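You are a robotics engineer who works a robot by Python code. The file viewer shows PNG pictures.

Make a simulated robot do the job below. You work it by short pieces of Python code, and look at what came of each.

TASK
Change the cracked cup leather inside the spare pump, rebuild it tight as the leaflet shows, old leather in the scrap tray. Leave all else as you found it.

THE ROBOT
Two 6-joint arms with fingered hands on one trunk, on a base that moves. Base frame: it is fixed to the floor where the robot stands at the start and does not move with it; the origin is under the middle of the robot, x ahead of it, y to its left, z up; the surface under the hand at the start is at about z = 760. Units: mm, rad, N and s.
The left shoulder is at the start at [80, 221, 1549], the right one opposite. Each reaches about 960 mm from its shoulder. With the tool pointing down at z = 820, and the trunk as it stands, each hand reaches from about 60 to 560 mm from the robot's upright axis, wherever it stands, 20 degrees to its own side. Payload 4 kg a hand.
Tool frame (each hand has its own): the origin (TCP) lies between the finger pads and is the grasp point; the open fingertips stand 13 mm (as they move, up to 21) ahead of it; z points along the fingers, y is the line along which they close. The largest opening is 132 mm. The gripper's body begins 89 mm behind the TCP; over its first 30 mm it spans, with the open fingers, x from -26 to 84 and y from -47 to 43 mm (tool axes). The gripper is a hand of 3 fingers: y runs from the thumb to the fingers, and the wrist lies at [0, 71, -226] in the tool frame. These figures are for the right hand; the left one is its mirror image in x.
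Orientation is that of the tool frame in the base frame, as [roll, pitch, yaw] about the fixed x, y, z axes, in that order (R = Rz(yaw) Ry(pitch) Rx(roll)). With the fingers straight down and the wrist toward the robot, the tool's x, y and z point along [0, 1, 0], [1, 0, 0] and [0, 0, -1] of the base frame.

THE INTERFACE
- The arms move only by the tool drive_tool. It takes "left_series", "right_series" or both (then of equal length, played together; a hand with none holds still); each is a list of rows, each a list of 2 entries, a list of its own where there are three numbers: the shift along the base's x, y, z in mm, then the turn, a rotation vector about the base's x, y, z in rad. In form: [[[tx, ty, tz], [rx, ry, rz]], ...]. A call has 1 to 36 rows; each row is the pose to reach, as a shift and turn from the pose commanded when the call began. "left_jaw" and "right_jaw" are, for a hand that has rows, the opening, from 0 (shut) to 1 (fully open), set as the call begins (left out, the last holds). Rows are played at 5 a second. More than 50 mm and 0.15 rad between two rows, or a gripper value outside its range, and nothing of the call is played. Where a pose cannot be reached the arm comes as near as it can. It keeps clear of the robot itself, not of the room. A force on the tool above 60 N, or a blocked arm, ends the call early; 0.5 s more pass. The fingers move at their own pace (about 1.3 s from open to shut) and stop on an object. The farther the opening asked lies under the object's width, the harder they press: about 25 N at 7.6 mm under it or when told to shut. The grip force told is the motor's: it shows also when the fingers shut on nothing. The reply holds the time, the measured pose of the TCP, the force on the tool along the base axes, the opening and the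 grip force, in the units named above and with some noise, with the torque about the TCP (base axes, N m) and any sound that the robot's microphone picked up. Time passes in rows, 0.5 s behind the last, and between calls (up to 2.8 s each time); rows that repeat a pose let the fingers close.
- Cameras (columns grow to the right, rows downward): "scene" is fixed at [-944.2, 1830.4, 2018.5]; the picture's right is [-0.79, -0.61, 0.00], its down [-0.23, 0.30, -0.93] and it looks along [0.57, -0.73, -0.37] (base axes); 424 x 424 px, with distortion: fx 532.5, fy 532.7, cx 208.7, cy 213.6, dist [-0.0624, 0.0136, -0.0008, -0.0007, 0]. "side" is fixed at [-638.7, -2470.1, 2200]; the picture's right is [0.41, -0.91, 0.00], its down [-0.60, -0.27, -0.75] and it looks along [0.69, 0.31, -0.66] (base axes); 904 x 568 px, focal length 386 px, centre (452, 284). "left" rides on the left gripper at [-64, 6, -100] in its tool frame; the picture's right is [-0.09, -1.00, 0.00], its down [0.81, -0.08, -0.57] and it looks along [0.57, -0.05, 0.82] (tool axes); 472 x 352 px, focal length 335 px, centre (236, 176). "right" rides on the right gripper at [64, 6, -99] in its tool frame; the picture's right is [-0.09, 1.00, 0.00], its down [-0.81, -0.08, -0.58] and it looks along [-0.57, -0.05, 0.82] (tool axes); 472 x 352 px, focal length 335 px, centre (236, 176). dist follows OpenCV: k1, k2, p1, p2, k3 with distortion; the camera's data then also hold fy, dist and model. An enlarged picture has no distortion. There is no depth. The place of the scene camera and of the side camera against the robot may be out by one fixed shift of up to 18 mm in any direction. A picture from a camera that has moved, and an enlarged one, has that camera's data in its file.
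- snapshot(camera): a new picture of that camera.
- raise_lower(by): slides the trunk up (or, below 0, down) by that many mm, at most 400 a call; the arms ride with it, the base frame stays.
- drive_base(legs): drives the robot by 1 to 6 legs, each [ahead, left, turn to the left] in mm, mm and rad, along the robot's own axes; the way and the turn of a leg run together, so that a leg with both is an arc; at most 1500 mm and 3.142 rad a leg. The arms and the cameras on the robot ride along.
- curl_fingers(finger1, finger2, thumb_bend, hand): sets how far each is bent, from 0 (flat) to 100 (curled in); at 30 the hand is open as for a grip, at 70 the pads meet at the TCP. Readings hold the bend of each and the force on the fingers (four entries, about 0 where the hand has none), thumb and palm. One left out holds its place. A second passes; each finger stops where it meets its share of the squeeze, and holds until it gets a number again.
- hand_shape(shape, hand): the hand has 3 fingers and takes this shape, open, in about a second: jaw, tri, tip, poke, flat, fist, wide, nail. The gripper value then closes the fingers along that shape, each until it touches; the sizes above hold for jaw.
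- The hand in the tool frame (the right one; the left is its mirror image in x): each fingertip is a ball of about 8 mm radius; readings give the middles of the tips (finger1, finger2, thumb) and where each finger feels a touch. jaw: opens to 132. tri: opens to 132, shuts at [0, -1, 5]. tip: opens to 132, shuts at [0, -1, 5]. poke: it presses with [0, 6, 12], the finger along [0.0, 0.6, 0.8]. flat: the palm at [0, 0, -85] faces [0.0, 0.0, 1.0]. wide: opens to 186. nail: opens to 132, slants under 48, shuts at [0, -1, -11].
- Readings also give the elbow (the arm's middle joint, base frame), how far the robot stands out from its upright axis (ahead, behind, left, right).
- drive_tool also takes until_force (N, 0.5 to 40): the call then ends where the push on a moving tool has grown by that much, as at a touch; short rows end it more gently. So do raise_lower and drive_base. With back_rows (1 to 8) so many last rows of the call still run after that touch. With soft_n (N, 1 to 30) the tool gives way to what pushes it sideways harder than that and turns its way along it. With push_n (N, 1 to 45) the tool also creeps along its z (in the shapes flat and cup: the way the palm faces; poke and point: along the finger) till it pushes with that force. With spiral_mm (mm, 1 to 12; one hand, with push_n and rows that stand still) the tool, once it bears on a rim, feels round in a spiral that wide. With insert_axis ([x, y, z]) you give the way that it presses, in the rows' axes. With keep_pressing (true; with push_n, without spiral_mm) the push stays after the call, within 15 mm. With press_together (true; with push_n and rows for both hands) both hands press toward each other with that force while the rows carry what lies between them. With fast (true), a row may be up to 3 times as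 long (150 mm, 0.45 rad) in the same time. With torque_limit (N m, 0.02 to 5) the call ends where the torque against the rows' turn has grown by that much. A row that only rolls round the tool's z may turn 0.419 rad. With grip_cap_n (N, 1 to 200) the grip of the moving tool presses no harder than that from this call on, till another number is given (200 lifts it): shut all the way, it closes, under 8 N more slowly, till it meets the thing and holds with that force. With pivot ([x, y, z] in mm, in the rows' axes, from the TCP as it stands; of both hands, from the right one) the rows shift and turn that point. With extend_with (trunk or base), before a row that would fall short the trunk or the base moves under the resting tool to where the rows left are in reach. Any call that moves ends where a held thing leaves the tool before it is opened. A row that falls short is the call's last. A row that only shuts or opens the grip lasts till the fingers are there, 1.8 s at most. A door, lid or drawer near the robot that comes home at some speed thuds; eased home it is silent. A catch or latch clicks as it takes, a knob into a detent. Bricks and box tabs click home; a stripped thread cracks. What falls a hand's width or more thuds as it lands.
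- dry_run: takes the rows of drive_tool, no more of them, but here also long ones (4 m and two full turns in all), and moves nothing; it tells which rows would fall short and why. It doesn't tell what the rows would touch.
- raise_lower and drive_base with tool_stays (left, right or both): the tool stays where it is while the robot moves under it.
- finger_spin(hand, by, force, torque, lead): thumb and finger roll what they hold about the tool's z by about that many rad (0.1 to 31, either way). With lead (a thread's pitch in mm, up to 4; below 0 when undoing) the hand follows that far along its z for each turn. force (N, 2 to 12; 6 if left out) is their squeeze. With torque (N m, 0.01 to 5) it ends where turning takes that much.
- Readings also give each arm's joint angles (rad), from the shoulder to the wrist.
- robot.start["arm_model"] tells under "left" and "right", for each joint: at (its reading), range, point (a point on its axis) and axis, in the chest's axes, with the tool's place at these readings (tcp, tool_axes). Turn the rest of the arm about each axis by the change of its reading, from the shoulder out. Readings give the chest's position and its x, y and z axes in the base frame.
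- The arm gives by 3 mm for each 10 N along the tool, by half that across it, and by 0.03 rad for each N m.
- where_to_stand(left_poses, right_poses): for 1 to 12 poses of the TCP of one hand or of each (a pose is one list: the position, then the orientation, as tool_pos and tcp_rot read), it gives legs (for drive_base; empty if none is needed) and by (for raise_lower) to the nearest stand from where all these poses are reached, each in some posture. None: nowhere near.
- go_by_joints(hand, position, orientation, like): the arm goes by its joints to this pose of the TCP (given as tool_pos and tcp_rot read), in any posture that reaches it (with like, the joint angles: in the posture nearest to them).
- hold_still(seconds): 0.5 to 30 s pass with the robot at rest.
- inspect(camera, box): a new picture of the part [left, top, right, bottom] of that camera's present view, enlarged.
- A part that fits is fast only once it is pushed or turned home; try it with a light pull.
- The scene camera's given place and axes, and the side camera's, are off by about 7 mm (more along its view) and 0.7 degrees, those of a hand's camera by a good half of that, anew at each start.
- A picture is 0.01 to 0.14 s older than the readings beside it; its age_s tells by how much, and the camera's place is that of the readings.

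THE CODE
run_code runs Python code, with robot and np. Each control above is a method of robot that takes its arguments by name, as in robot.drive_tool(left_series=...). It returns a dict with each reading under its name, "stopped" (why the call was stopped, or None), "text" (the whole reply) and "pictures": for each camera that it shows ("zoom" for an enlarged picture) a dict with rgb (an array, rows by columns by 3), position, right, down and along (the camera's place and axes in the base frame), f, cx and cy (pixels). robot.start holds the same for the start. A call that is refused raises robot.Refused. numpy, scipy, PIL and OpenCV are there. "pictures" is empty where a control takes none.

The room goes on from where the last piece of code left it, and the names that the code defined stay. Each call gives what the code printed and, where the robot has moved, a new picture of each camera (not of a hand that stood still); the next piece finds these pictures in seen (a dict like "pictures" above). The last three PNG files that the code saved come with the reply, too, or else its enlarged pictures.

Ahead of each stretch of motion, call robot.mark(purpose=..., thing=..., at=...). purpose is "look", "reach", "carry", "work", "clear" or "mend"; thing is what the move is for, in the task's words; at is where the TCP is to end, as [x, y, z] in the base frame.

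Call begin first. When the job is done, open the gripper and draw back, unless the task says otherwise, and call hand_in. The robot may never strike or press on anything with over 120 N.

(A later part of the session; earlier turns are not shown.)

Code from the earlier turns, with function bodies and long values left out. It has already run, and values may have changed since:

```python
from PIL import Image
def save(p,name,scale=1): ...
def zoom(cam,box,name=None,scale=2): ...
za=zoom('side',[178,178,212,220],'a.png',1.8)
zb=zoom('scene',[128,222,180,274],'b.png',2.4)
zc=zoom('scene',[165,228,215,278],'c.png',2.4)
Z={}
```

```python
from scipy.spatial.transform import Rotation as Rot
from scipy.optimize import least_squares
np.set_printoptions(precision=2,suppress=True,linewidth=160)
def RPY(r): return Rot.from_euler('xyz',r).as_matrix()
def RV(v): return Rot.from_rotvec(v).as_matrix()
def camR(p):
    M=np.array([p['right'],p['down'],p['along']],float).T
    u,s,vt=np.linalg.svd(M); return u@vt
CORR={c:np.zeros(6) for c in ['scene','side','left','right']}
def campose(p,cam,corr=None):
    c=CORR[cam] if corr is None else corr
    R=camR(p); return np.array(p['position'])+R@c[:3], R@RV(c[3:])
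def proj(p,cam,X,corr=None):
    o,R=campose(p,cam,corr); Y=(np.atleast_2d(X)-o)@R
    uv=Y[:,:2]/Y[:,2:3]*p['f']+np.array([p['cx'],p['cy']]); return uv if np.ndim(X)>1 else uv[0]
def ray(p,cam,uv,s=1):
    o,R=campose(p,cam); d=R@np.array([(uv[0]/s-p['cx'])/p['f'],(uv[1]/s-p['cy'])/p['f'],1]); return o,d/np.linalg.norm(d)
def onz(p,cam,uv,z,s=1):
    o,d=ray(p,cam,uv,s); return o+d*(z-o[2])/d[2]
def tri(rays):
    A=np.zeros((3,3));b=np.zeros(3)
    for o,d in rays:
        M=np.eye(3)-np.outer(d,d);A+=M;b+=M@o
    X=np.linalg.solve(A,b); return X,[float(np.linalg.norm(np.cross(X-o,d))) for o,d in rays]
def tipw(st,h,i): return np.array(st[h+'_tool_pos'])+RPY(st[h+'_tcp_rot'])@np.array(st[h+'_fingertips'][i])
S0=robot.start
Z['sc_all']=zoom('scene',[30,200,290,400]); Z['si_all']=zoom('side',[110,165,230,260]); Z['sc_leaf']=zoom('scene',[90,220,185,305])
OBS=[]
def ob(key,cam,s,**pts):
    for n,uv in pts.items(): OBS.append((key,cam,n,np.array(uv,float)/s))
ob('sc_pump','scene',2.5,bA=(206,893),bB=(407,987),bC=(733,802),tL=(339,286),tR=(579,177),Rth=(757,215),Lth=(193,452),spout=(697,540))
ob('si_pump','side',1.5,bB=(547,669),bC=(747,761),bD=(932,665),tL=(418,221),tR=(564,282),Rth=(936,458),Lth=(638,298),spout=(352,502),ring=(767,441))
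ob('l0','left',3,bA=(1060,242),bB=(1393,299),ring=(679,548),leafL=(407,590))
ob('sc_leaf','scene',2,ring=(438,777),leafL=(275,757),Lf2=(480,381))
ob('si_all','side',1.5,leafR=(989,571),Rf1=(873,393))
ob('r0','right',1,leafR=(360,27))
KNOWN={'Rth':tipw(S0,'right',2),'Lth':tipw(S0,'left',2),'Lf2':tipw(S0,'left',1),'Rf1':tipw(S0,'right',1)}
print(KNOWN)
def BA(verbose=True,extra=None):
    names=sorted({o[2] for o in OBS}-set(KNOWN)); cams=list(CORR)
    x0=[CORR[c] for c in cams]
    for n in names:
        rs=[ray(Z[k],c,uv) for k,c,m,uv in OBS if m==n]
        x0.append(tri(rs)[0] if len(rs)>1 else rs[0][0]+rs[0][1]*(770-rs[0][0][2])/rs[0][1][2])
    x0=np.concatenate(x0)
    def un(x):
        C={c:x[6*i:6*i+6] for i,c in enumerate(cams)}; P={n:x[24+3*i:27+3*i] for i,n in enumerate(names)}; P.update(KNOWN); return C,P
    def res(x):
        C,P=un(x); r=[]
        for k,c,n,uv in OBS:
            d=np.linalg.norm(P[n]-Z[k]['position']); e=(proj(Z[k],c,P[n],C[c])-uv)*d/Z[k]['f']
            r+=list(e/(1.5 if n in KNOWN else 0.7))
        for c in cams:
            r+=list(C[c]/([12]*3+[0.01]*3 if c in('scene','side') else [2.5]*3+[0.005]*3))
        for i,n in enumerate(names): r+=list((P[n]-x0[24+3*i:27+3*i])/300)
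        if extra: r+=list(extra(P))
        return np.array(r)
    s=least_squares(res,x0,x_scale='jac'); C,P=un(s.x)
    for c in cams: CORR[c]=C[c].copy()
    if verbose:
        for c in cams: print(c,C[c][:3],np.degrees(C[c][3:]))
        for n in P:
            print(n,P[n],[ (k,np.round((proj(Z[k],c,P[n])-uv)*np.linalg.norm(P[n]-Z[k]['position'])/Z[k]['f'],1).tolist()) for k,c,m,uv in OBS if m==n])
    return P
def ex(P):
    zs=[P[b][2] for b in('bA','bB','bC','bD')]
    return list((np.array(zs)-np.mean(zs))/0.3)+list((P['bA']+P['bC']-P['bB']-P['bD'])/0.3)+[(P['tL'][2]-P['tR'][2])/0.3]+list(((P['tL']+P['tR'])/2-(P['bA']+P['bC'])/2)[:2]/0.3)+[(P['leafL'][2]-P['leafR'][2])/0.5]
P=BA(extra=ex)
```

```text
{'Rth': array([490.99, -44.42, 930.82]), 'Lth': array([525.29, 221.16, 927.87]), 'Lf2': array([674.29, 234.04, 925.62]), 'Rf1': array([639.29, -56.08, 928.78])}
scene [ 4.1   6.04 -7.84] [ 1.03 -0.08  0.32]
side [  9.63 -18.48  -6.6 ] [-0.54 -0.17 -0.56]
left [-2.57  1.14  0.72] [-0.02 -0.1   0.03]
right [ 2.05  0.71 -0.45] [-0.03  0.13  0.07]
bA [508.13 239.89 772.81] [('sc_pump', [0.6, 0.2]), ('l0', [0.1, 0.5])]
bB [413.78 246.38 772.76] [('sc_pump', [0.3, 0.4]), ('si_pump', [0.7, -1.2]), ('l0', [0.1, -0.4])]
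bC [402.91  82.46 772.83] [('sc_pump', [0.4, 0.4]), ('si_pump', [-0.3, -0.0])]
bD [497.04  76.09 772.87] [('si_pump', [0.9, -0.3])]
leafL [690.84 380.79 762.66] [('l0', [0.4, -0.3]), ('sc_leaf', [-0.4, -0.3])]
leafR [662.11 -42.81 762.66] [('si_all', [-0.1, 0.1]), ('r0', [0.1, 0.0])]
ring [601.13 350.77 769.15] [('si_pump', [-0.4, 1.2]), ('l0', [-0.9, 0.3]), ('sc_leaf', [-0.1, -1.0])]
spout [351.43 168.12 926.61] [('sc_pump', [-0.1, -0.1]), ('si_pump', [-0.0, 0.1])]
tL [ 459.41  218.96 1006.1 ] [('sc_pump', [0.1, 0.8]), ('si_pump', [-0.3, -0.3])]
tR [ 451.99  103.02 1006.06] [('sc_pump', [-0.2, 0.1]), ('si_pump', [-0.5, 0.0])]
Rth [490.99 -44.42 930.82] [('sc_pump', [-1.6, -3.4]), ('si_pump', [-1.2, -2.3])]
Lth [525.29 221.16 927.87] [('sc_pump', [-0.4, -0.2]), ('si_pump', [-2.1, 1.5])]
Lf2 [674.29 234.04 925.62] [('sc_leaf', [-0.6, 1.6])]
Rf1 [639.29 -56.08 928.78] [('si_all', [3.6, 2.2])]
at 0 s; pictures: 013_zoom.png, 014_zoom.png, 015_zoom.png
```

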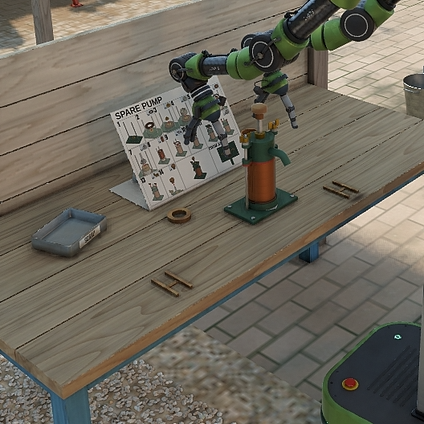

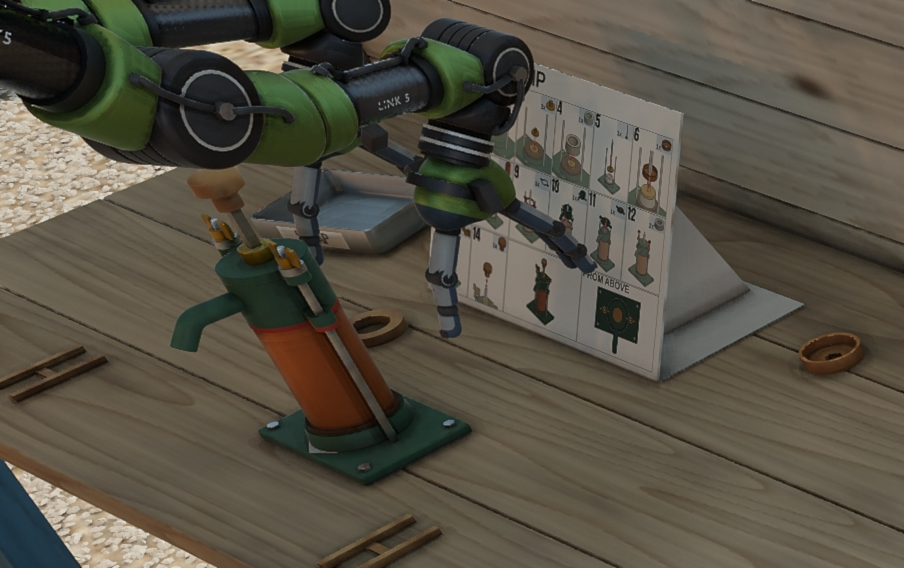

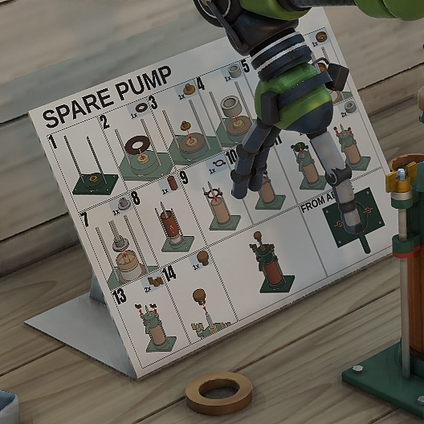

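```python
from PIL import ImageDraw
def circ(c,r,z=None,n=72):
    t=np.linspace(0,2*np.pi,n+1); z=c[2] if z is None else z
    return np.stack([c[0]+r*np.cos(t),c[1]+r*np.sin(t),np.full(n+1,z)],1)
def overlay(p,cam,curves,name,s=2.5,crop=None,col=(0,255,255)):
    im=Image.fromarray(np.asarray(p['rgb']).astype(np.uint8)); im=im.resize((int(im.width*s),int(im.height*s)),Image.LANCZOS)
    d=ImageDraw.Draw(im)
    for cv in curves:
        uv=proj(p,cam,np.atleast_2d(cv))*s
        if len(uv)==1: 
            u,v=uv[0]; d.line([u-6,v,u+6,v],fill=(255,0,255)); d.line([u,v-6,u,v+6],fill=(255,0,255))
        else: d.line([tuple(q) for q in uv],fill=col,width=1)
    if crop: im=im.crop(crop)
    im.save(name)
PC=(P['tL']+P['tR'])/2; TL=P['tL'].copy(); TR=P['tR'].copy()
def zon(p,cam,uv,s,c,r=0):
    # height where ray passes the near side of a circle radius r about c
    o,d=ray(p,cam,uv,s); h=d[:2]/np.linalg.norm(d[:2]); t=((np.array(c[:2])-o[:2])@h-r)/np.linalg.norm(d[:2]); X=o+d*t
    return X[2], float(np.cross(h,X[:2]-np.array(c[:2])))
p=Z['sc_pump']
for n,uv,c,r in [('knob bottom of head',(459,117),PC,22),('knob neck bottom',(460,161),PC,12),('knob top far',(458,19),PC,-18),('bush top',(462,296),PC,15),('bush bot',(463,324),PC,15),('lid top',(466,362),PC,40),('lid bot',(466,386),PC,40),('head bot',(470,524),PC,40),('gasket bot',(470,537),PC,40),('barrel bot',(478,855),PC,37),('bgask bot',(478,872),PC,42),('boss bot',(479,926),PC,46),
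   ('nut top',(340,329),TL,9),('nut bot',(341,356),TL,9),('washer bot',(341,379),TL,11),('ear bot',(342,405),TL,11),('hear top',(345,512),TL,11),('hear bot',(345,544),TL,11),('gask bot',(346,556),TL,11),('rod bot',(355,924),TL,4)]:
    print(n,np.round(zon(p,'scene',uv,2.5,c,r),1))
for n,uv in dict(H1a=(304,563),H1b=(355,592),H1c=(331,545),H1d=(383,574),H2a=(647,376),H2b=(697,394),H2c=(665,365),H2d=(718,383),tableNL=(128,768),tableN=(848,318),tableFR=(625,168),back1=(0,432)).items(): print(n,onz(Z['sc_all'],'scene',uv,764,2))
for n,uv in dict(t1=(64,470),t2=(140,492),t3=(214,432),t4=(140,416)).items(): print(n,onz(Z['sc_all'],'scene',uv,790,2))
print('leather',onz(Z['si_all'],'side',(1246,521),776,1.5), tri([ray(Z['si_all'],'side',(1246,521),1.5),ray(Z['sc_pump'],'scene',(380,271),2.5)]))
print('leaf top',tri([ray(Z['si_all'],'side',(1022,170),1.5),ray(Z['sc_leaf'],'scene',(645,13),2)]))
Z['si_lea']=zoom('side',[205,205,235,235],'a.png',1.2)
Z['si_H2']=zoom('side',[135,240,180,275],'b.png',1.2)
Z['sc_H1']=zoom('scene',[110,320,160,370],'c.png',2)
```

```text
knob bottom of head [1057.6   -0.1]
knob neck bottom [1037.3   -0.2]
knob top far [1075.5   -0.5]
bush top [989.6   0.1]
bush bot [979.3  -0. ]
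lid top [977.4  -0.8]
lid bot [968.6  -0.6]
head bot [917.8  -1. ]
gasket bot [913.   -0.9]
barrel bot [790.9  -1.4]
bgask bot [787.2  -1.3]
boss bot [768.6  -1.2]
nut top [995.7   0.2]
nut bot [986.    0.1]
washer bot [978.6   0.3]
ear bot [969.2   0.2]
hear top [930.    0.2]
hear bot [918.2   0.5]
gask bot [913.8   0.3]
rod bot [770.7   0.7]
H1a [427.81 622.43 764.  ]
H1b [334.77 626.95 764.  ]
H1c [428.87 574.65 764.  ]
H1d [333.29 579.78 764.  ]
H2a [365.87 -23.68 764.  ]
H2b [275.38 -23.61 764.  ]
H2c [364.06 -68.13 764.  ]
H2d [268.95 -69.85 764.  ]
tableNL [308.   989.32 764.  ]
tableN [ 219.95 -373.32  764.  ]
tableFR [ 888.36 -679.54  764.  ]
back1 [1003.67  661.68  764.  ]
t1 [809.61 693.37 790.  ]
t2 [685.47 666.6  790.  ]
t3 [725.08 506.49 790.  ]
t4 [842.43 540.24 790.  ]
leather [ 781.92 -182.17  776.  ] (array([ 784.36, -177.69,  772.77]), [0.5175290693423055, 0.5175290693420308])
leaf top (array([ 810.63,  -49.03, 1019.7 ]), [3.589947581893795, 3.5899475818938975])
at 0 s; pictures: a.png, b.png, c.png
```

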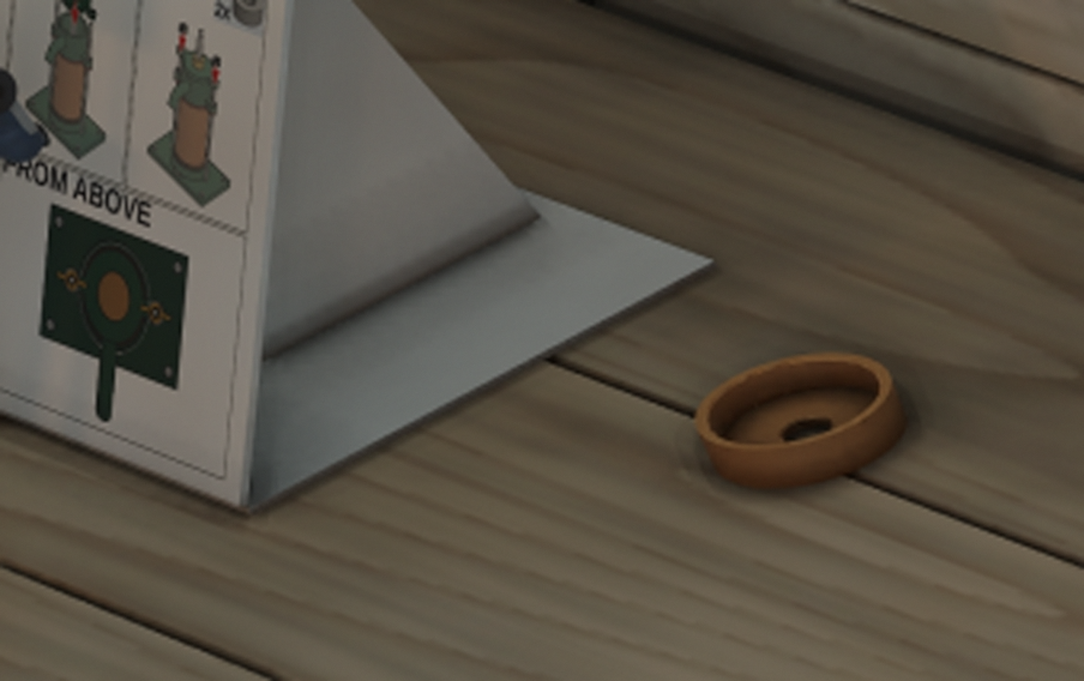

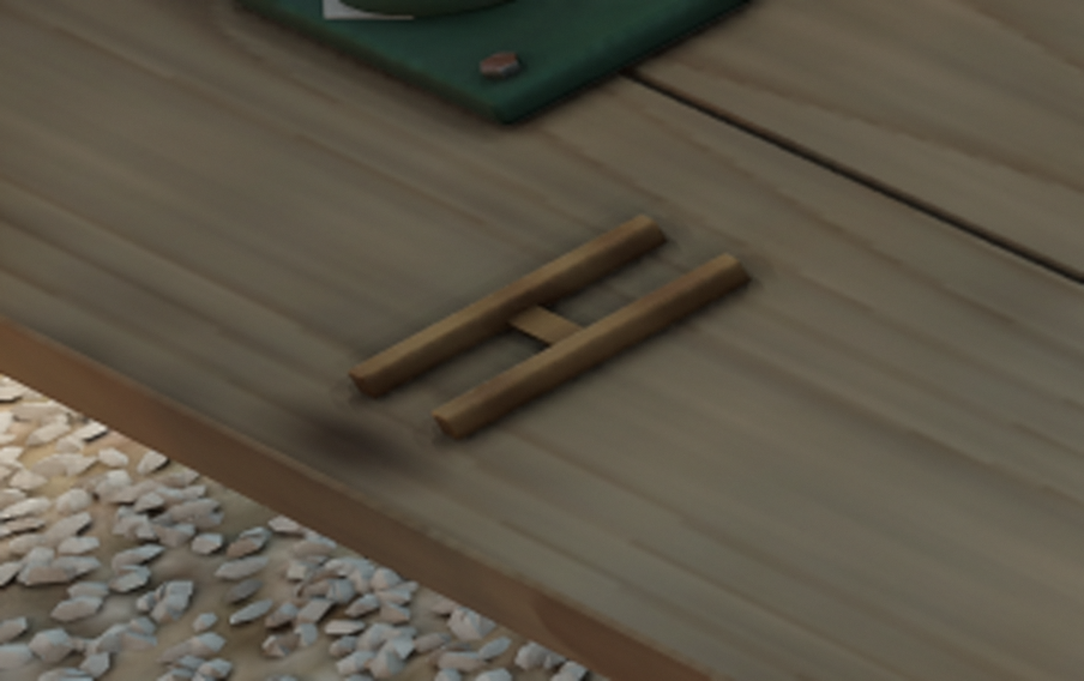

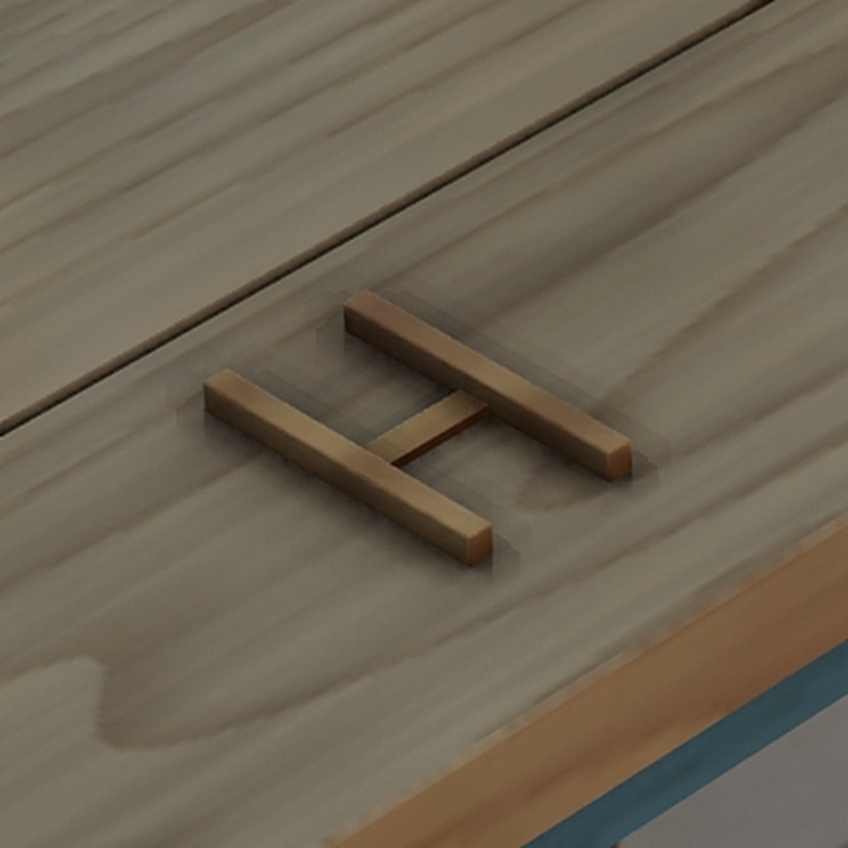

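```python
AM=S0['arm_model']
def rod(ax,a):
    x,y,z=ax; c,s=np.cos(a),np.sin(a); C=1-c
    return np.array([[c+x*x*C,x*y*C-z*s,x*z*C+y*s],[y*x*C+z*s,c+y*y*C,y*z*C-x*s],[z*x*C-y*s,z*y*C+x*s,c+z*z*C]])
JI=[0,1,3,4,5,6]
MD={}
for h in AM:
    m=AM[h]; ax=np.array(m['axis'],float)[JI]; ax/=np.linalg.norm(ax,axis=1)[:,None]
    R0=np.array(m['tool_axes'],float).T; u,s,vt=np.linalg.svd(R0)
    MD[h]=dict(q0=np.array(m['at'])[JI],ax=ax,pt=np.array(m['point'],float)[JI],rng=np.array(m['range'])[JI],tcp=np.array(m['tcp'],float),R0=u@vt)
CH=[np.array(S0['chest position'],float),np.array(S0['chest axes'],float).T]
def fk(h,q,ch=None,full=False):
    m=MD[h]; ch=ch or CH; R=ch[1].copy(); t=ch[0].copy(); A=[];Pp=[]
    for i in range(6):
        A.append(R@m['ax'][i]); Pp.append(R@m['pt'][i]+t)
        Ri=rod(m['ax'][i],q[i]-m['q0'][i]); t=t+R@(m['pt'][i]-Ri@m['pt'][i]); R=R@Ri
    p=R@m['tcp']+t; Rt=R@m['R0']
    return (p,Rt,np.array(A),np.array(Pp)) if full else (p,Rt)
def rlog(R):
    return Rot.from_matrix(R).as_rotvec()
def ik(h,p,R,q,ch=None,it=60,clip=True):
    q=np.array(q,float); m=MD[h]
    for k in range(it):
        pc,Rc,A,Pp=fk(h,q,ch,True); e=np.r_[(p-pc)/300,rlog(R@Rc.T)]
        if np.linalg.norm(e)<2e-4: break
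        J=np.vstack([np.cross(A,pc-Pp).T/300,A.T]); dq=np.linalg.solve(J.T@J+1e-4*np.eye(6),J.T@e)
        n=np.abs(dq).max(); q=q+dq*min(1,0.4/n)
        if clip: q=np.clip(q,m['rng'][:,0],m['rng'][:,1])
    return q,np.linalg.norm(e)
def margin(h,q): r=MD[h]['rng']; return np.minimum(q-r[:,0],r[:,1]-q)
def Rz(a): return rod([0,0,1],a)
def Ry(a): return rod([0,1,0],a)
def Rx(a): return rod([1,0,0],a)
RD=np.array([[0,1,0],[1,0,0],[0,0,-1.]]).T
def down(yaw_deg): return Rz(np.radians(yaw_deg))@RD
def q6(st,h): return np.array(st[h+'_joint angles'])[JI]
for h in MD: print(fk(h,q6(S0,h))[0],S0[h+'_tool_pos'])
def sweep(h,p,ch=None,ys=range(0,200,15),Rf=down):
    out={}
    for sg in (1,-1):
        q=q6(S0,h)
        for y in ys:
            q,e=ik(h,np.array(p,float),Rf(sg*y),q,ch,clip=False); out[sg*y]=(q.copy(),e)
    return dict(sorted(out.items()))
for h,p in [('left',[456,161,1066]),('left',[459,219,1000]),('right',[452,103,1000])]:
    print(h,p)
    for y,(q,e) in sweep(h,p).items(): print(y,q,round(e,3),'OK' if margin(h,q).min()>0 and e<1e-3 else '--')
```

```text
[596.03 220.87 933.84] [600.4, 221.4, 931.4]
[561.95 -45.4  934.97] [565.3, -44.1, 934.0]
left [456, 161, 1066]
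-195 [-0.13 -0.13  2.17  0.08 -1.34 -3.26] 0.0 --
-180 [-0.19 -0.13  2.17 -0.13 -1.35 -2.96] 0.0 OK
-165 [-0.25 -0.11  2.15 -0.32 -1.41 -2.68] 0.0 OK
-150 [-0.29 -0.08  2.12 -0.49 -1.52 -2.43] 0.0 OK
-135 [-0.32 -0.04  2.08 -0.62 -1.66 -2.21] 0.0 OK
-120 [-0.34  0.    2.03 -0.71 -1.81 -2.01] 0.0 OK
-105 [-0.34  0.05  1.97 -0.77 -1.96 -1.82] 0.0 OK
-90 [-0.33  0.09  1.92 -0.79 -2.12 -1.63] 0.0 --
-75 [-0.31  0.14  1.87 -0.78 -2.26 -1.43] 0.0 --
-60 [-0.29  0.17  1.82 -0.72 -2.4  -1.2 ] 0.0 --
-45 [-0.25  0.2   1.78 -0.6  -2.52 -0.93] 0.0 --
-30 [-0.21  0.22  1.76 -0.4  -2.62 -0.59] 0.0 --
-15 [-0.17  0.23  1.74 -0.12 -2.67 -0.18] 0.0 --
0 [-0.13  0.23  1.75  0.19 -2.66  0.27] 0.0 --
15 [-0.09  0.22  1.76  0.45 -2.6   0.67] 0.0 --
30 [-0.06  0.2   1.79  0.63 -2.5   0.99] 0.0 --
45 [-0.02  0.17  1.83  0.73 -2.37  1.25] 0.0 --
60 [ 0.    0.13  1.88  0.78 -2.23  1.47] 0.0 --
75 [ 0.02  0.09  1.93  0.79 -2.09  1.67] 0.0 --
90 [ 0.03  0.04  1.99  0.76 -1.93  1.85] 0.0 OK
105 [ 0.02 -0.01  2.04  0.69 -1.78  2.05] 0.0 OK
120 [ 0.   -0.05  2.09  0.59 -1.63  2.25] 0.0 OK
135 [-0.03 -0.09  2.13  0.46 -1.5   2.48] 0.0 OK
150 [-0.08 -0.12  2.15  0.29 -1.4   2.74] 0.0 OK
165 [-0.13 -0.13  2.17  0.08 -1.34  3.02] 0.0 --
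180 [-0.19 -0.13  2.17 -0.13 -1.35  3.32] 0.0 --
195 [-0.25 -0.11  2.15 -0.32 -1.41  3.6 ] 0.0 --
left [459, 219, 1000]
-195 [ 0.05 -0.18  2.01  0.22 -1.17 -3.47] 0.0 --
-180 [-0.01 -0.18  2.02 -0.   -1.14 -3.14] 0.0 --
-165 [-0.06 -0.18  2.01 -0.23 -1.17 -2.8 ] 0.0 OK
-150 [-0.12 -0.15  1.99 -0.41 -1.27 -2.49] 0.0 OK
-135 [-0.16 -0.12  1.96 -0.55 -1.41 -2.23] 0.0 OK
-120 [-0.18 -0.07  1.91 -0.65 -1.56 -2.  ] 0.0 OK
-105 [-0.19 -0.03  1.86 -0.71 -1.73 -1.79] 0.0 OK
-90 [-0.19  0.02  1.81 -0.73 -1.89 -1.6 ] 0.0 OK
-75 [-0.17  0.07  1.75 -0.71 -2.04 -1.4 ] 0.0 --
-60 [-0.15  0.11  1.7  -0.66 -2.18 -1.18] 0.0 --
-45 [-0.12  0.14  1.66 -0.56 -2.3  -0.94] 0.0 --
-30 [-0.08  0.17  1.63 -0.42 -2.4  -0.66] 0.0 --
-15 [-0.05  0.19  1.61 -0.22 -2.47 -0.34] 0.0 --
0 [-0.    0.19  1.6   0.   -2.49  0.01] 0.0 --
15 [ 0.04  0.18  1.61  0.23 -2.47  0.36] 0.0 --
30 [ 0.08  0.17  1.63  0.42 -2.4   0.67] 0.0 --
45 [ 0.11  0.14  1.66  0.57 -2.3   0.95] 0.0 --
60 [ 0.14  0.11  1.71  0.66 -2.18  1.19] 0.0 --
75 [ 0.17  0.07  1.76  0.71 -2.04  1.41] 0.0 --
90 [ 0.18  0.02  1.81  0.73 -1.88  1.6 ] 0.0 OK
105 [ 0.18 -0.03  1.86  0.71 -1.72  1.8 ] 0.0 OK
120 [ 0.17 -0.08  1.91  0.65 -1.56  2.01] 0.0 OK
135 [ 0.15 -0.12  1.96  0.55 -1.4   2.24] 0.0 OK
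150 [ 0.1  -0.15  1.99  0.41 -1.27  2.5 ] 0.0 OK
165 [ 0.05 -0.18  2.01  0.22 -1.17  2.81] 0.0 OK
180 [-0.01 -0.18  2.02 -0.   -1.14  3.15] 0.0 --
195 [-0.06 -0.18  2.01 -0.23 -1.17  3.48] 0.0 --
right [452, 103, 1000]
-195 [-0.84  0.21  1.57 -0.62 -1.45  4.22] 0.0 --
-180 [-0.82  0.17  1.63 -0.51 -1.31  3.97] 0.0 --
-165 [-0.79  0.14  1.67 -0.35 -1.2   3.69] 0.0 --
-150 [-0.75  0.12  1.69 -0.16 -1.13  3.38] 0.0 --
-135 [-0.7   0.12  1.69  0.06 -1.12  3.05] 0.0 --
-120 [-0.66  0.13  1.68  0.27 -1.16  2.73] 0.0 OK
-105 [-0.62  0.15  1.65  0.44 -1.26  2.44] 0.0 OK
-90 [-0.6   0.19  1.6   0.57 -1.38  2.18] 0.0 OK
-75 [-0.58  0.24  1.54  0.66 -1.53  1.94] 0.0 OK
-60 [-0.57  0.29  1.47  0.7  -1.68  1.73] 0.0 OK
-45 [-0.57  0.34  1.4   0.71 -1.83  1.52] 0.0 OK
-30 [-0.59  0.39  1.32  0.68 -1.97  1.3 ] 0.0 OK
-15 [-0.61  0.43  1.25  0.6  -2.09  1.07] 0.0 --
0 [-0.63  0.47  1.19  0.49 -2.2   0.81] 0.0 --
15 [-0.66  0.5   1.14  0.33 -2.27  0.53] 0.0 --
30 [-0.69  0.52  1.11  0.15 -2.32  0.23] 0.0 --
45 [-0.72  0.52  1.11 -0.05 -2.33 -0.08] 0.0 --
60 [-0.76  0.51  1.12 -0.25 -2.3  -0.39] 0.0 --
75 [-0.79  0.49  1.16 -0.42 -2.24 -0.68] 0.0 --
90 [-0.81  0.45  1.22 -0.55 -2.14 -0.95] 0.0 --
105 [-0.84  0.41  1.29 -0.65 -2.03 -1.19] 0.0 --
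120 [-0.85  0.36  1.36 -0.7  -1.9  -1.41] 0.0 OK
135 [-0.86  0.31  1.44 -0.71 -1.75 -1.63] 0.0 OK
150 [-0.86  0.26  1.51 -0.68 -1.6  -1.84] 0.0 OK
165 [-0.84  0.21  1.57 -0.62 -1.45 -2.07] 0.0 OK
180 [-0.82  0.17  1.63 -0.51 -1.31 -2.31] 0.0 OK
195 [-0.79  0.14  1.67 -0.35 -1.2  -2.59] 0.0 OK
at 0 s; pictures: none, as the robot has not moved
```

```python
def chest(dx=0,dy=0,dz=0,yaw=0):
    R=Rz(yaw); return [R@CH[0]+np.array([dx,dy,dz]),R@CH[1]]
def ranges(h,p,ch,step=10,Rf=down,mg=0.02):
    sw=sweep(h,p,ch,range(0,250,step),Rf); ok=[y for y,(q,e) in sw.items() if e<1e-3 and margin(h,q).min()>mg]
    out=[]
    for y in ok:
        if out and y-out[-1][1]==step: out[-1][1]=y
        else: out.append([y,y])
    return out
for z in (770,850,1000,1066,1100,1180):
    print('z',z)
    for x in (300,380,460,540,620,700,760,820):
        print('  ',x,ranges('left',[x,221,z],chest(dz=35)))
```

```text
z 770
   300 [[-170, 170]]
   380 [[-170, 170]]
   460 [[-170, -70], [70, 170]]
   540 []
   620 []
   700 []
   760 []
   820 []
z 850
   300 [[-170, 170]]
   380 [[-170, 170]]
   460 [[-170, 170]]
   540 [[-50, -50], [50, 170]]
   620 [[-120, -120], [120, 120]]
   700 []
   760 []
   820 []
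z 1000
   300 [[-170, -80], [80, 170]]
   380 [[-170, -80], [80, 170]]
   460 [[-170, -80], [80, 170]]
   540 [[-170, -70], [70, 170]]
   620 [[-170, -40], [40, 170]]
   700 [[-90, -90], [90, 90]]
   760 [[-170, -150], [150, 170]]
   820 []
z 1066
   300 [[-170, -100], [100, 170]]
   380 [[-170, -100], [100, 170]]
   460 [[-170, -90], [90, 170]]
   540 [[-170, -90], [90, 170]]
   620 [[-170, -70], [70, 170]]
   700 [[-60, -60], [60, 60]]
   760 [[120, 170]]
   820 []
z 1100
   300 [[-170, -100], [100, 170]]
   380 [[-170, -100], [100, 170]]
   460 [[-170, -100], [100, 170]]
   540 [[-170, -90], [90, 170]]
   620 [[-170, -80], [80, 170]]
   700 [[-170, -50]]
   760 [[-100, -100], [100, 100]]
   820 [[-170, -170], [170, 170]]
z 1180
   300 []
   380 [[-170, -120], [120, 170]]
   460 [[-170, -120], [120, 170]]
   540 [[-170, -110], [110, 170]]
   620 [[-170, -100], [100, 170]]
   700 [[-170, -80], [80, 170]]
   760 []
   820 [[-130, -130], [130, 130]]
at 0 s; pictures: none, as the robot has not moved
```

```python
from scipy.spatial.transform import Slerp
from scipy.interpolate import PchipInterpolator
ST=dict(S0); LOG=[]
def upd(r,show=None):
    global CH
    ST.update({k:v for k,v in r.items() if k not in('pictures','text')}); LOG.append({k:v for k,v in r.items() if k!='pictures'})
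    if 'chest position' in r: CH=[np.array(r['chest position'],float),np.array(r['chest axes'],float).T]
    if show: brief(r,show)
    return r
def pose(h): return np.array(ST[h+'_tool_pos'],float),RPY(ST[h+'_tcp_rot'])
def yawof(R): return float(np.degrees(np.arctan2(R[1,1],R[0,1])))
def brief(r,h):
    p,R=pose(h)
    extra=[l for l in r['text'].split('\n') if not any(l.startswith(k) for k in('left_','right_','t:','trunk','robot x','stands','chest'))]
    print(f"t={ST['t']} stop={r.get('stopped')} p={p} yaw={yawof(R):.1f} z={R[:,2]} F={ST[h+'_contact_force']} T={ST[h+'_torque']} w={ST[h+'_grip_width']} gf={ST[h+'_gripper_force']} ff={ST[h+'_finger forces']} q={q6(ST,h)} chz={CH[0][2]}",extra)
def path(p0,R0,wps,v=42,w=0.13,ease=True):
    """wps: list of (p,R); smooth curve through them, returns list of (p,R) rows"""
    ps=[np.array(p0,float)]+[np.array(p,float) for p,R in wps]; Rs=[R0]+[R for p,R in wps]
    d=[max(np.linalg.norm(ps[i+1]-ps[i])/v,np.linalg.norm(rlog(Rs[i+1]@Rs[i].T))/w,1e-3) for i in range(len(wps))]
    s=np.r_[0,np.cumsum(d)]; fp=PchipInterpolator(s,np.array(ps)) if len(ps)>2 else (lambda t:ps[0]+(ps[1]-ps[0])*t/s[-1]); fr=Slerp(s,Rot.from_matrix(np.array(Rs)))
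    ss=np.linspace(0,s[-1],400); pp=np.array([fp(t) for t in ss]); rr=fr(ss)
    ds=np.maximum(np.linalg.norm(np.diff(pp,axis=0),axis=1)/v,(rr[1:]*rr[:-1].inv()).magnitude()/w)+1e-9
    L=np.r_[0,np.cumsum(ds)]; T=L[-1]
    ta=min(2.0,np.sqrt(T*2.0)) if ease else 0
    n=max(1,int(np.ceil(T+ta))); ta=min(ta,n/2); vm=T/(n-ta); out=[]
    for k in range(1,n+1):
        if ta==0: l=T*k/n
        elif k<ta: l=0.5*vm/ta*k*k
        elif k>n-ta: l=T-0.5*vm/ta*(n-k)**2
        else: l=vm*(k-ta/2)
        t=min(np.interp(l,L,ss),s[-1]); out.append((np.array(fp(t)),fr(t).as_matrix()))
    return out
def torows(p0,R0,pl): return [[(p-p0).round(2).tolist(),rlog(R@R0.T).round(5).tolist()] for p,R in pl]
def check(h,pl,ch=None,verbose=False,q=None):
    q=q6(ST,h) if q is None else q; worst=9; qs=[]
    for i,(p,R) in enumerate(pl):
        qn,e=ik(h,p,R,q,ch,clip=False); mg=margin(h,qn); worst=min(worst,mg.min() if e<1e-3 else -9)
        if verbose or mg.min()<0.02 or e>1e-3: print(i,p,round(yawof(R)),qn,round(e,3),'dq',np.abs(qn-q).max().round(2))
        q=qn; qs.append(q)
    print('rows',len(pl),'worst margin',round(worst,3),'end q',q); return qs
def plan(h,wps,dry=True,**k):
    p0,R0=pose(h); pl=path(p0,R0,wps,**k); check(h,pl)
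    if dry: print(robot.dry_run(**{h+'_series':torows(p0,R0,pl)[:36]})['text'])
    return pl
def run(h,pl,jaw=None,show=True,**k):
    p0,R0=pose(h); a={h+'_series':torows(p0,R0,pl)}
    if jaw is not None: a[h+'_jaw']=float(np.clip(jaw/132,0,1))
    return upd(robot.drive_tool(**a,**k),h if show else None)
def tilt(yaw,deg,az=0):
    # tool down at that yaw, fingers leaned toward azimuth az by deg
    a=np.radians(az); return rod([np.sin(a),-np.cos(a),0],np.radians(deg))@down(yaw)
print(tilt(90,30)[:,2])
pl=plan('left',[([597,225,965],tilt(40,10)),([585,222,1050],tilt(85,8)),([540,200,1115],down(115)),([456,161,1122],down(125))])
```

```text
[ 0.5   0.   -0.87]
0 [600.39 221.69 932.02] 2 [ 0.01  0.71  0.59  0.02 -1.99  0.02] 0.0 dq 0.05
1 [600.25 222.51 934.54] 7 [ 0.02  0.66  0.68  0.08 -2.01  0.11] 0.0 dq 0.09
2 [599.82 223.44 939.31] 14 [ 0.04  0.61  0.8   0.17 -2.03  0.22] 0.0 dq 0.12
3 [599.18 224.18 945.4 ] 22 [ 0.06  0.55  0.91  0.25 -2.04  0.35] 0.0 dq 0.12
4 [598.39 224.69 952.54] 29 [ 0.07  0.5   1.02  0.32 -2.03  0.47] 0.0 dq 0.13
5 [597.51 224.96 960.45] 36 [ 0.09  0.46  1.12  0.39 -2.01  0.6 ] 0.0 dq 0.13
6 [596.56 224.98 969.15] 44 [ 0.1   0.42  1.2   0.46 -1.99  0.73] 0.0 dq 0.13
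rows 20 worst margin -0.029 end q [-0.01  0.    2.21  0.56 -1.73  2.42]
left hand would fall short: row 2, 3, 4, 5, 6, 7, 8, 9, 10, 11, 12, 13, 14, 15, 16, 17, 18, 19, 20 (row 2: joint 5 at its end (1 is at the shoulder); short by 3.0 mm and 0.052 rad; another posture of the arm reaches the last pose; with extend_with the robot looks for a place from which the rows are in reach)
left fingertips at the last pose, as now bent (base frame): [[421.0, 228.0, 1120.0], [402.0, 214.0, 1120.0], [497.0, 99.0, 1120.0]]
at 0 s; pictures: scene, side
```

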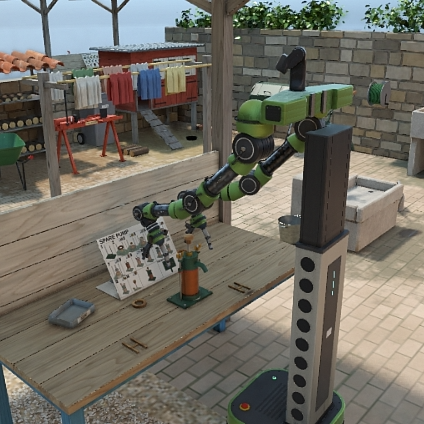

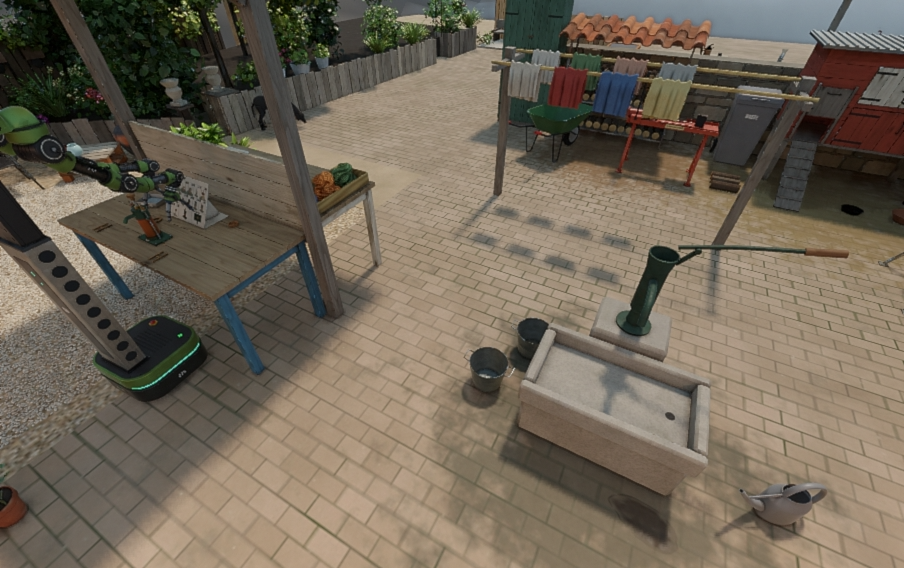

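```python
pl=plan('left',[([604,222,940],tilt(12,9)),([606,225,975],tilt(45,18)),([590,222,1060],tilt(85,14)),([540,200,1115],tilt(112,4)),([456,161,1122],down(125))])
qs=check('left',pl); print(np.array(qs))
```

```text
0 [600.92 221.45 932.19] 1 [ 0.    0.69  0.62  0.02 -1.99  0.02] 0.0 dq 0.03
1 [602.44 221.63 934.92] 6 [ 0.02  0.62  0.77  0.06 -2.01  0.09] 0.0 dq 0.15
2 [603.9  221.95 939.37] 11 [ 0.03  0.53  0.93  0.12 -2.01  0.18] 0.0 dq 0.16
3 [604.6  222.48 944.72] 18 [ 0.05  0.49  1.02  0.2  -2.    0.28] 0.0 dq 0.1
4 [605.18 223.27 950.99] 25 [ 0.06  0.46  1.1   0.28 -1.99  0.39] 0.0 dq 0.11
rows 21 worst margin -0.004 end q [-0.01  0.    2.21  0.56 -1.73  2.42]
left hand would fall short: row 2, 3, 4 (row 2: joint 5 at its end (1 is at the shoulder); short by 3.0 mm and 0.087 rad; another posture of the arm reaches the last pose; with extend_with the robot looks for a place from which the rows are in reach)
left fingertips at the last pose, as now bent (base frame): [[421.0, 228.0, 1120.0], [402.0, 214.0, 1120.0], [497.0, 99.0, 1120.0]]
0 [600.92 221.45 932.19] 1 [ 0.    0.69  0.62  0.02 -1.99  0.02] 0.0 dq 0.03
1 [602.44 221.63 934.92] 6 [ 0.02  0.62  0.77  0.06 -2.01  0.09] 0.0 dq 0.15
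2 [603.9  221.95 939.37] 11 [ 0.03  0.53  0.93  0.12 -2.01  0.18] 0.0 dq 0.16
3 [604.6  222.48 944.72] 18 [ 0.05  0.49  1.02  0.2  -2.    0.28] 0.0 dq 0.1
4 [605.18 223.27 950.99] 25 [ 0.06  0.46  1.1   0.28 -1.99  0.39] 0.0 dq 0.11
rows 21 worst margin -0.004 end q [-0.01  0.    2.21  0.56 -1.73  2.42]
[[ 0.    0.69  0.62  0.02 -1.99  0.02]
 [ 0.02  0.62  0.77  0.06 -2.01  0.09]
 [ 0.03  0.53  0.93  0.12 -2.01  0.18]
 [ 0.05  0.49  1.02  0.2  -2.    0.28]
 [ 0.06  0.46  1.1   0.28 -1.99  0.39]
 [ 0.08  0.42  1.17  0.35 -1.97  0.5 ]
 [ 0.1   0.38  1.25  0.42 -1.94  0.6 ]
 [ 0.11  0.35  1.33  0.48 -1.9   0.71]
 [ 0.12  0.34  1.37  0.54 -1.89  0.84]
 [ 0.13  0.32  1.43  0.6  -1.88  0.98]
 [ 0.14  0.31  1.49  0.65 -1.87  1.11]
 [ 0.14  0.29  1.56  0.69 -1.85  1.25]
 [ 0.15  0.27  1.63  0.72 -1.83  1.39]
 [ 0.15  0.26  1.69  0.74 -1.8   1.53]
 [ 0.14  0.25  1.75  0.74 -1.8   1.69]
 [ 0.13  0.24  1.82  0.73 -1.79  1.85]
 [ 0.12  0.22  1.89  0.71 -1.79  2.01]
 [ 0.09  0.17  1.98  0.67 -1.77  2.16]
 [ 0.05  0.09  2.1   0.62 -1.75  2.3 ]
 [ 0.01  0.02  2.18  0.58 -1.74  2.39]
 [-0.01  0.    2.21  0.56 -1.73  2.42]]
at 0 s; pictures: scene, side
```

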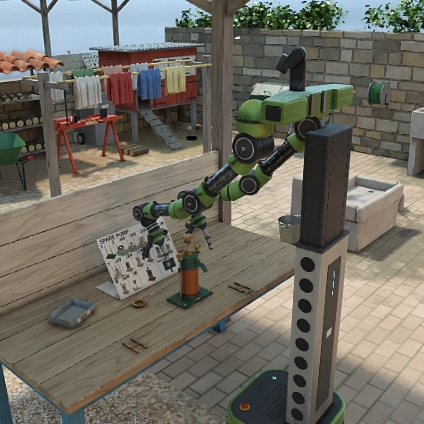

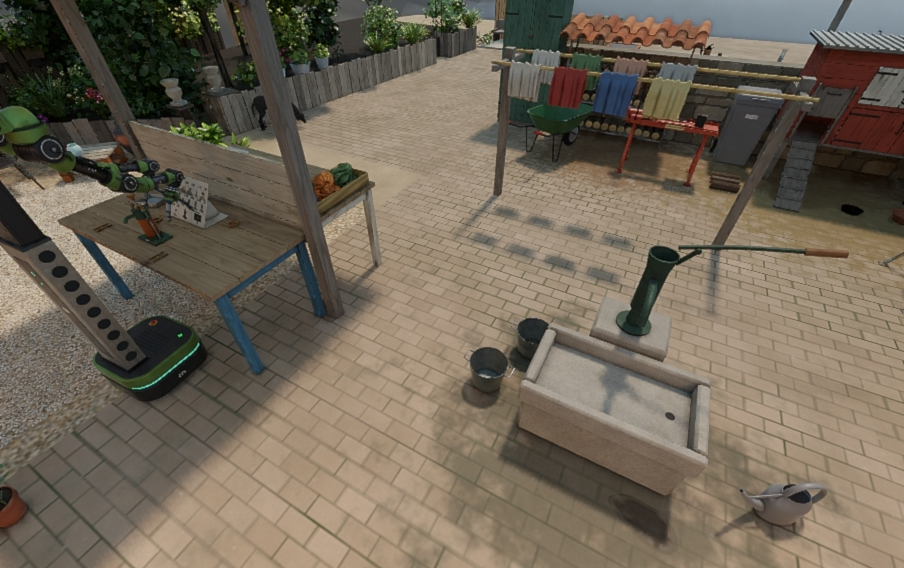

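```python
def go(h,wps,jaw=None,force=False,v=42,w=0.13,ease=True,**k):
    p0,R0=pose(h); pl=path(p0,R0,wps,v=v,w=w,ease=ease)
    t=robot.dry_run(**{h+'_series':torows(p0,R0,pl)})['text']
    if 'fall short' in t and not force:
        print('NOT MOVED',t); check(h,pl); return None
    return run(h,pl,jaw,**k)
robot.mark(purpose='reach',thing='pump knob',at=[456,161,1122])
r=go('left',[([622,222,938],tilt(10,15)),([622,225,975],tilt(45,22)),([595,222,1060],tilt(85,15)),([540,200,1115],tilt(112,4)),([456,161,1122],down(125))],jaw=80)
if r: print(r['text']); print(r['pictures'].keys())
```

```text
t=5.7 stop=None p=[ 455.5  160.5 1124.6] yaw=124.9 z=[-0.  0. -1.] F=[-0.1, -0.2, -0.3] T=[-0.02, -0.01, 0.0] w=80.6 gf=0.0 ff=[0.0, 0.1, 0.0, 0.0, 0.0, 0.1] q=[-0.01 -0.    2.23  0.56 -1.74  2.42] chz=1549.9 ["left joints allow a turn about the tool's z of: [0.524, -0.524]"]
t: 5.7
left_tool_pos: [455.5, 160.5, 1124.6]
left_tcp_rot: [3.137, -0.001, -2.532]
left_contact_force: [-0.1, -0.2, -0.3]
left_torque: [-0.02, -0.01, 0.0]
left_grip_width: 80.6
left_gripper_force: 0.0
left_shape: jaw
left_bend: [46.0, 46.0, 45.0]
left_finger forces: [0.0, 0.1, 0.0, 0.0, 0.0, 0.1]
left_fingertips: [[-11.9, 47.6, 6.1], [12.3, 46.4, 6.1], [-0.9, -48.6, 3.8]]
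left_joint angles: [-0.009, -0.003, 0.0, 2.225, 0.559, -1.74, 2.423]
left_elbow: [113.5, 219.9, 1171.6]
right_tool_pos: [565.2, -44.1, 934.2]
right_tcp_rot: [-3.14, 0.002, 1.571]
right_contact_force: [-0.8, 0.3, -0.4]
right_torque: [-0.02, 0.01, 0.01]
right_grip_width: 131.7
right_gripper_force: 0.0
right_shape: jaw
right_bend: [30.0, 30.0, 30.0]
right_finger forces: [0.0, 0.0, 0.0, 0.0, 0.0, 0.0]
right_fingertips: [[12.0, 73.4, 5.6], [-12.0, 74.0, 5.1], [-0.3, -74.3, 3.3]]
right_joint angles: [-0.307, 0.642, 0.0, 0.709, 0.216, -2.016, 0.333]
right_elbow: [322.4, -143.6, 1269.7]
left joints allow a turn about the tool's z of: [0.524, -0.524]
trunk travel left (down, up): [-802.0, 38.0]
robot x, y, heading: [-0.5, 2.1, 0.001]
stands out: [699.0, 290.0, 294.0, 310.0]
chest position: [3.2, 1.1, 1549.9]
chest axes: [[1.0, 0.0, -0.0026], [0.0, 1.0, -0.0004], [0.0026, 0.0004, 1.0]]
dict_keys([])
at 6 s; pictures: scene, left, side
```

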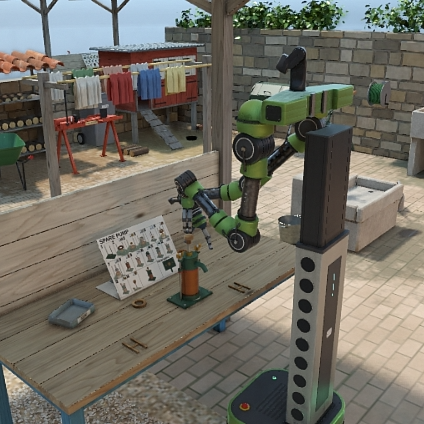

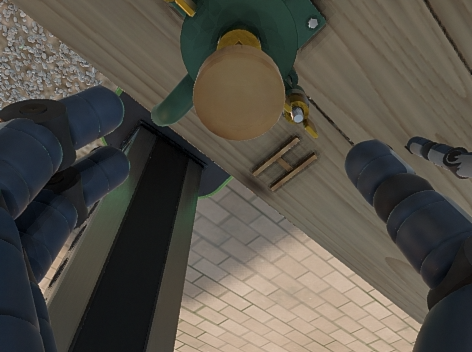

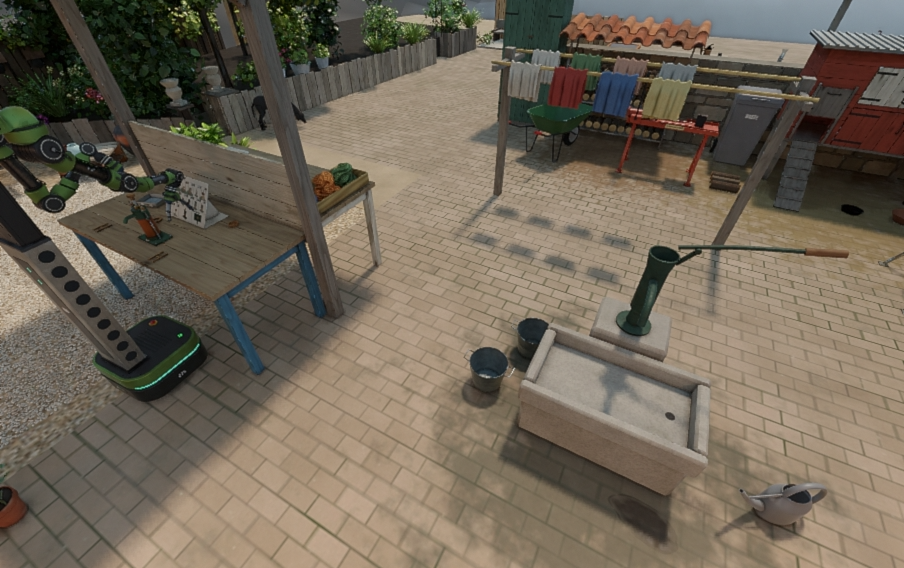

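```python
S1=dict(ST); Z['l1']=seen['left']
Z['sc_l2']=zoom('scene',[128,218,178,268],'a.png',2.6)
Z['sc_h1']=zoom('scene',[165,205,235,275])
overlay(Z['sc_h1'],'scene',[tipw(S1,'left',i) for i in range(3)]+[circ(PC,22,1057.6),circ(PC,22,1071),TL,TR],'b.png',2.5)
overlay(Z['l1'],'left',[tipw(S1,'left',i) for i in range(3)]+[tipw(S1,'right',2),circ(PC,22,1057.6),circ(PC,22,1071),circ(PC,40,977.5),circ(PC,15,989.6),TL,TR,P['bC'],P['bD'],P['spout']],'c.png',3)
```

```text
at 6 s; pictures: a.png, b.png, c.png
```

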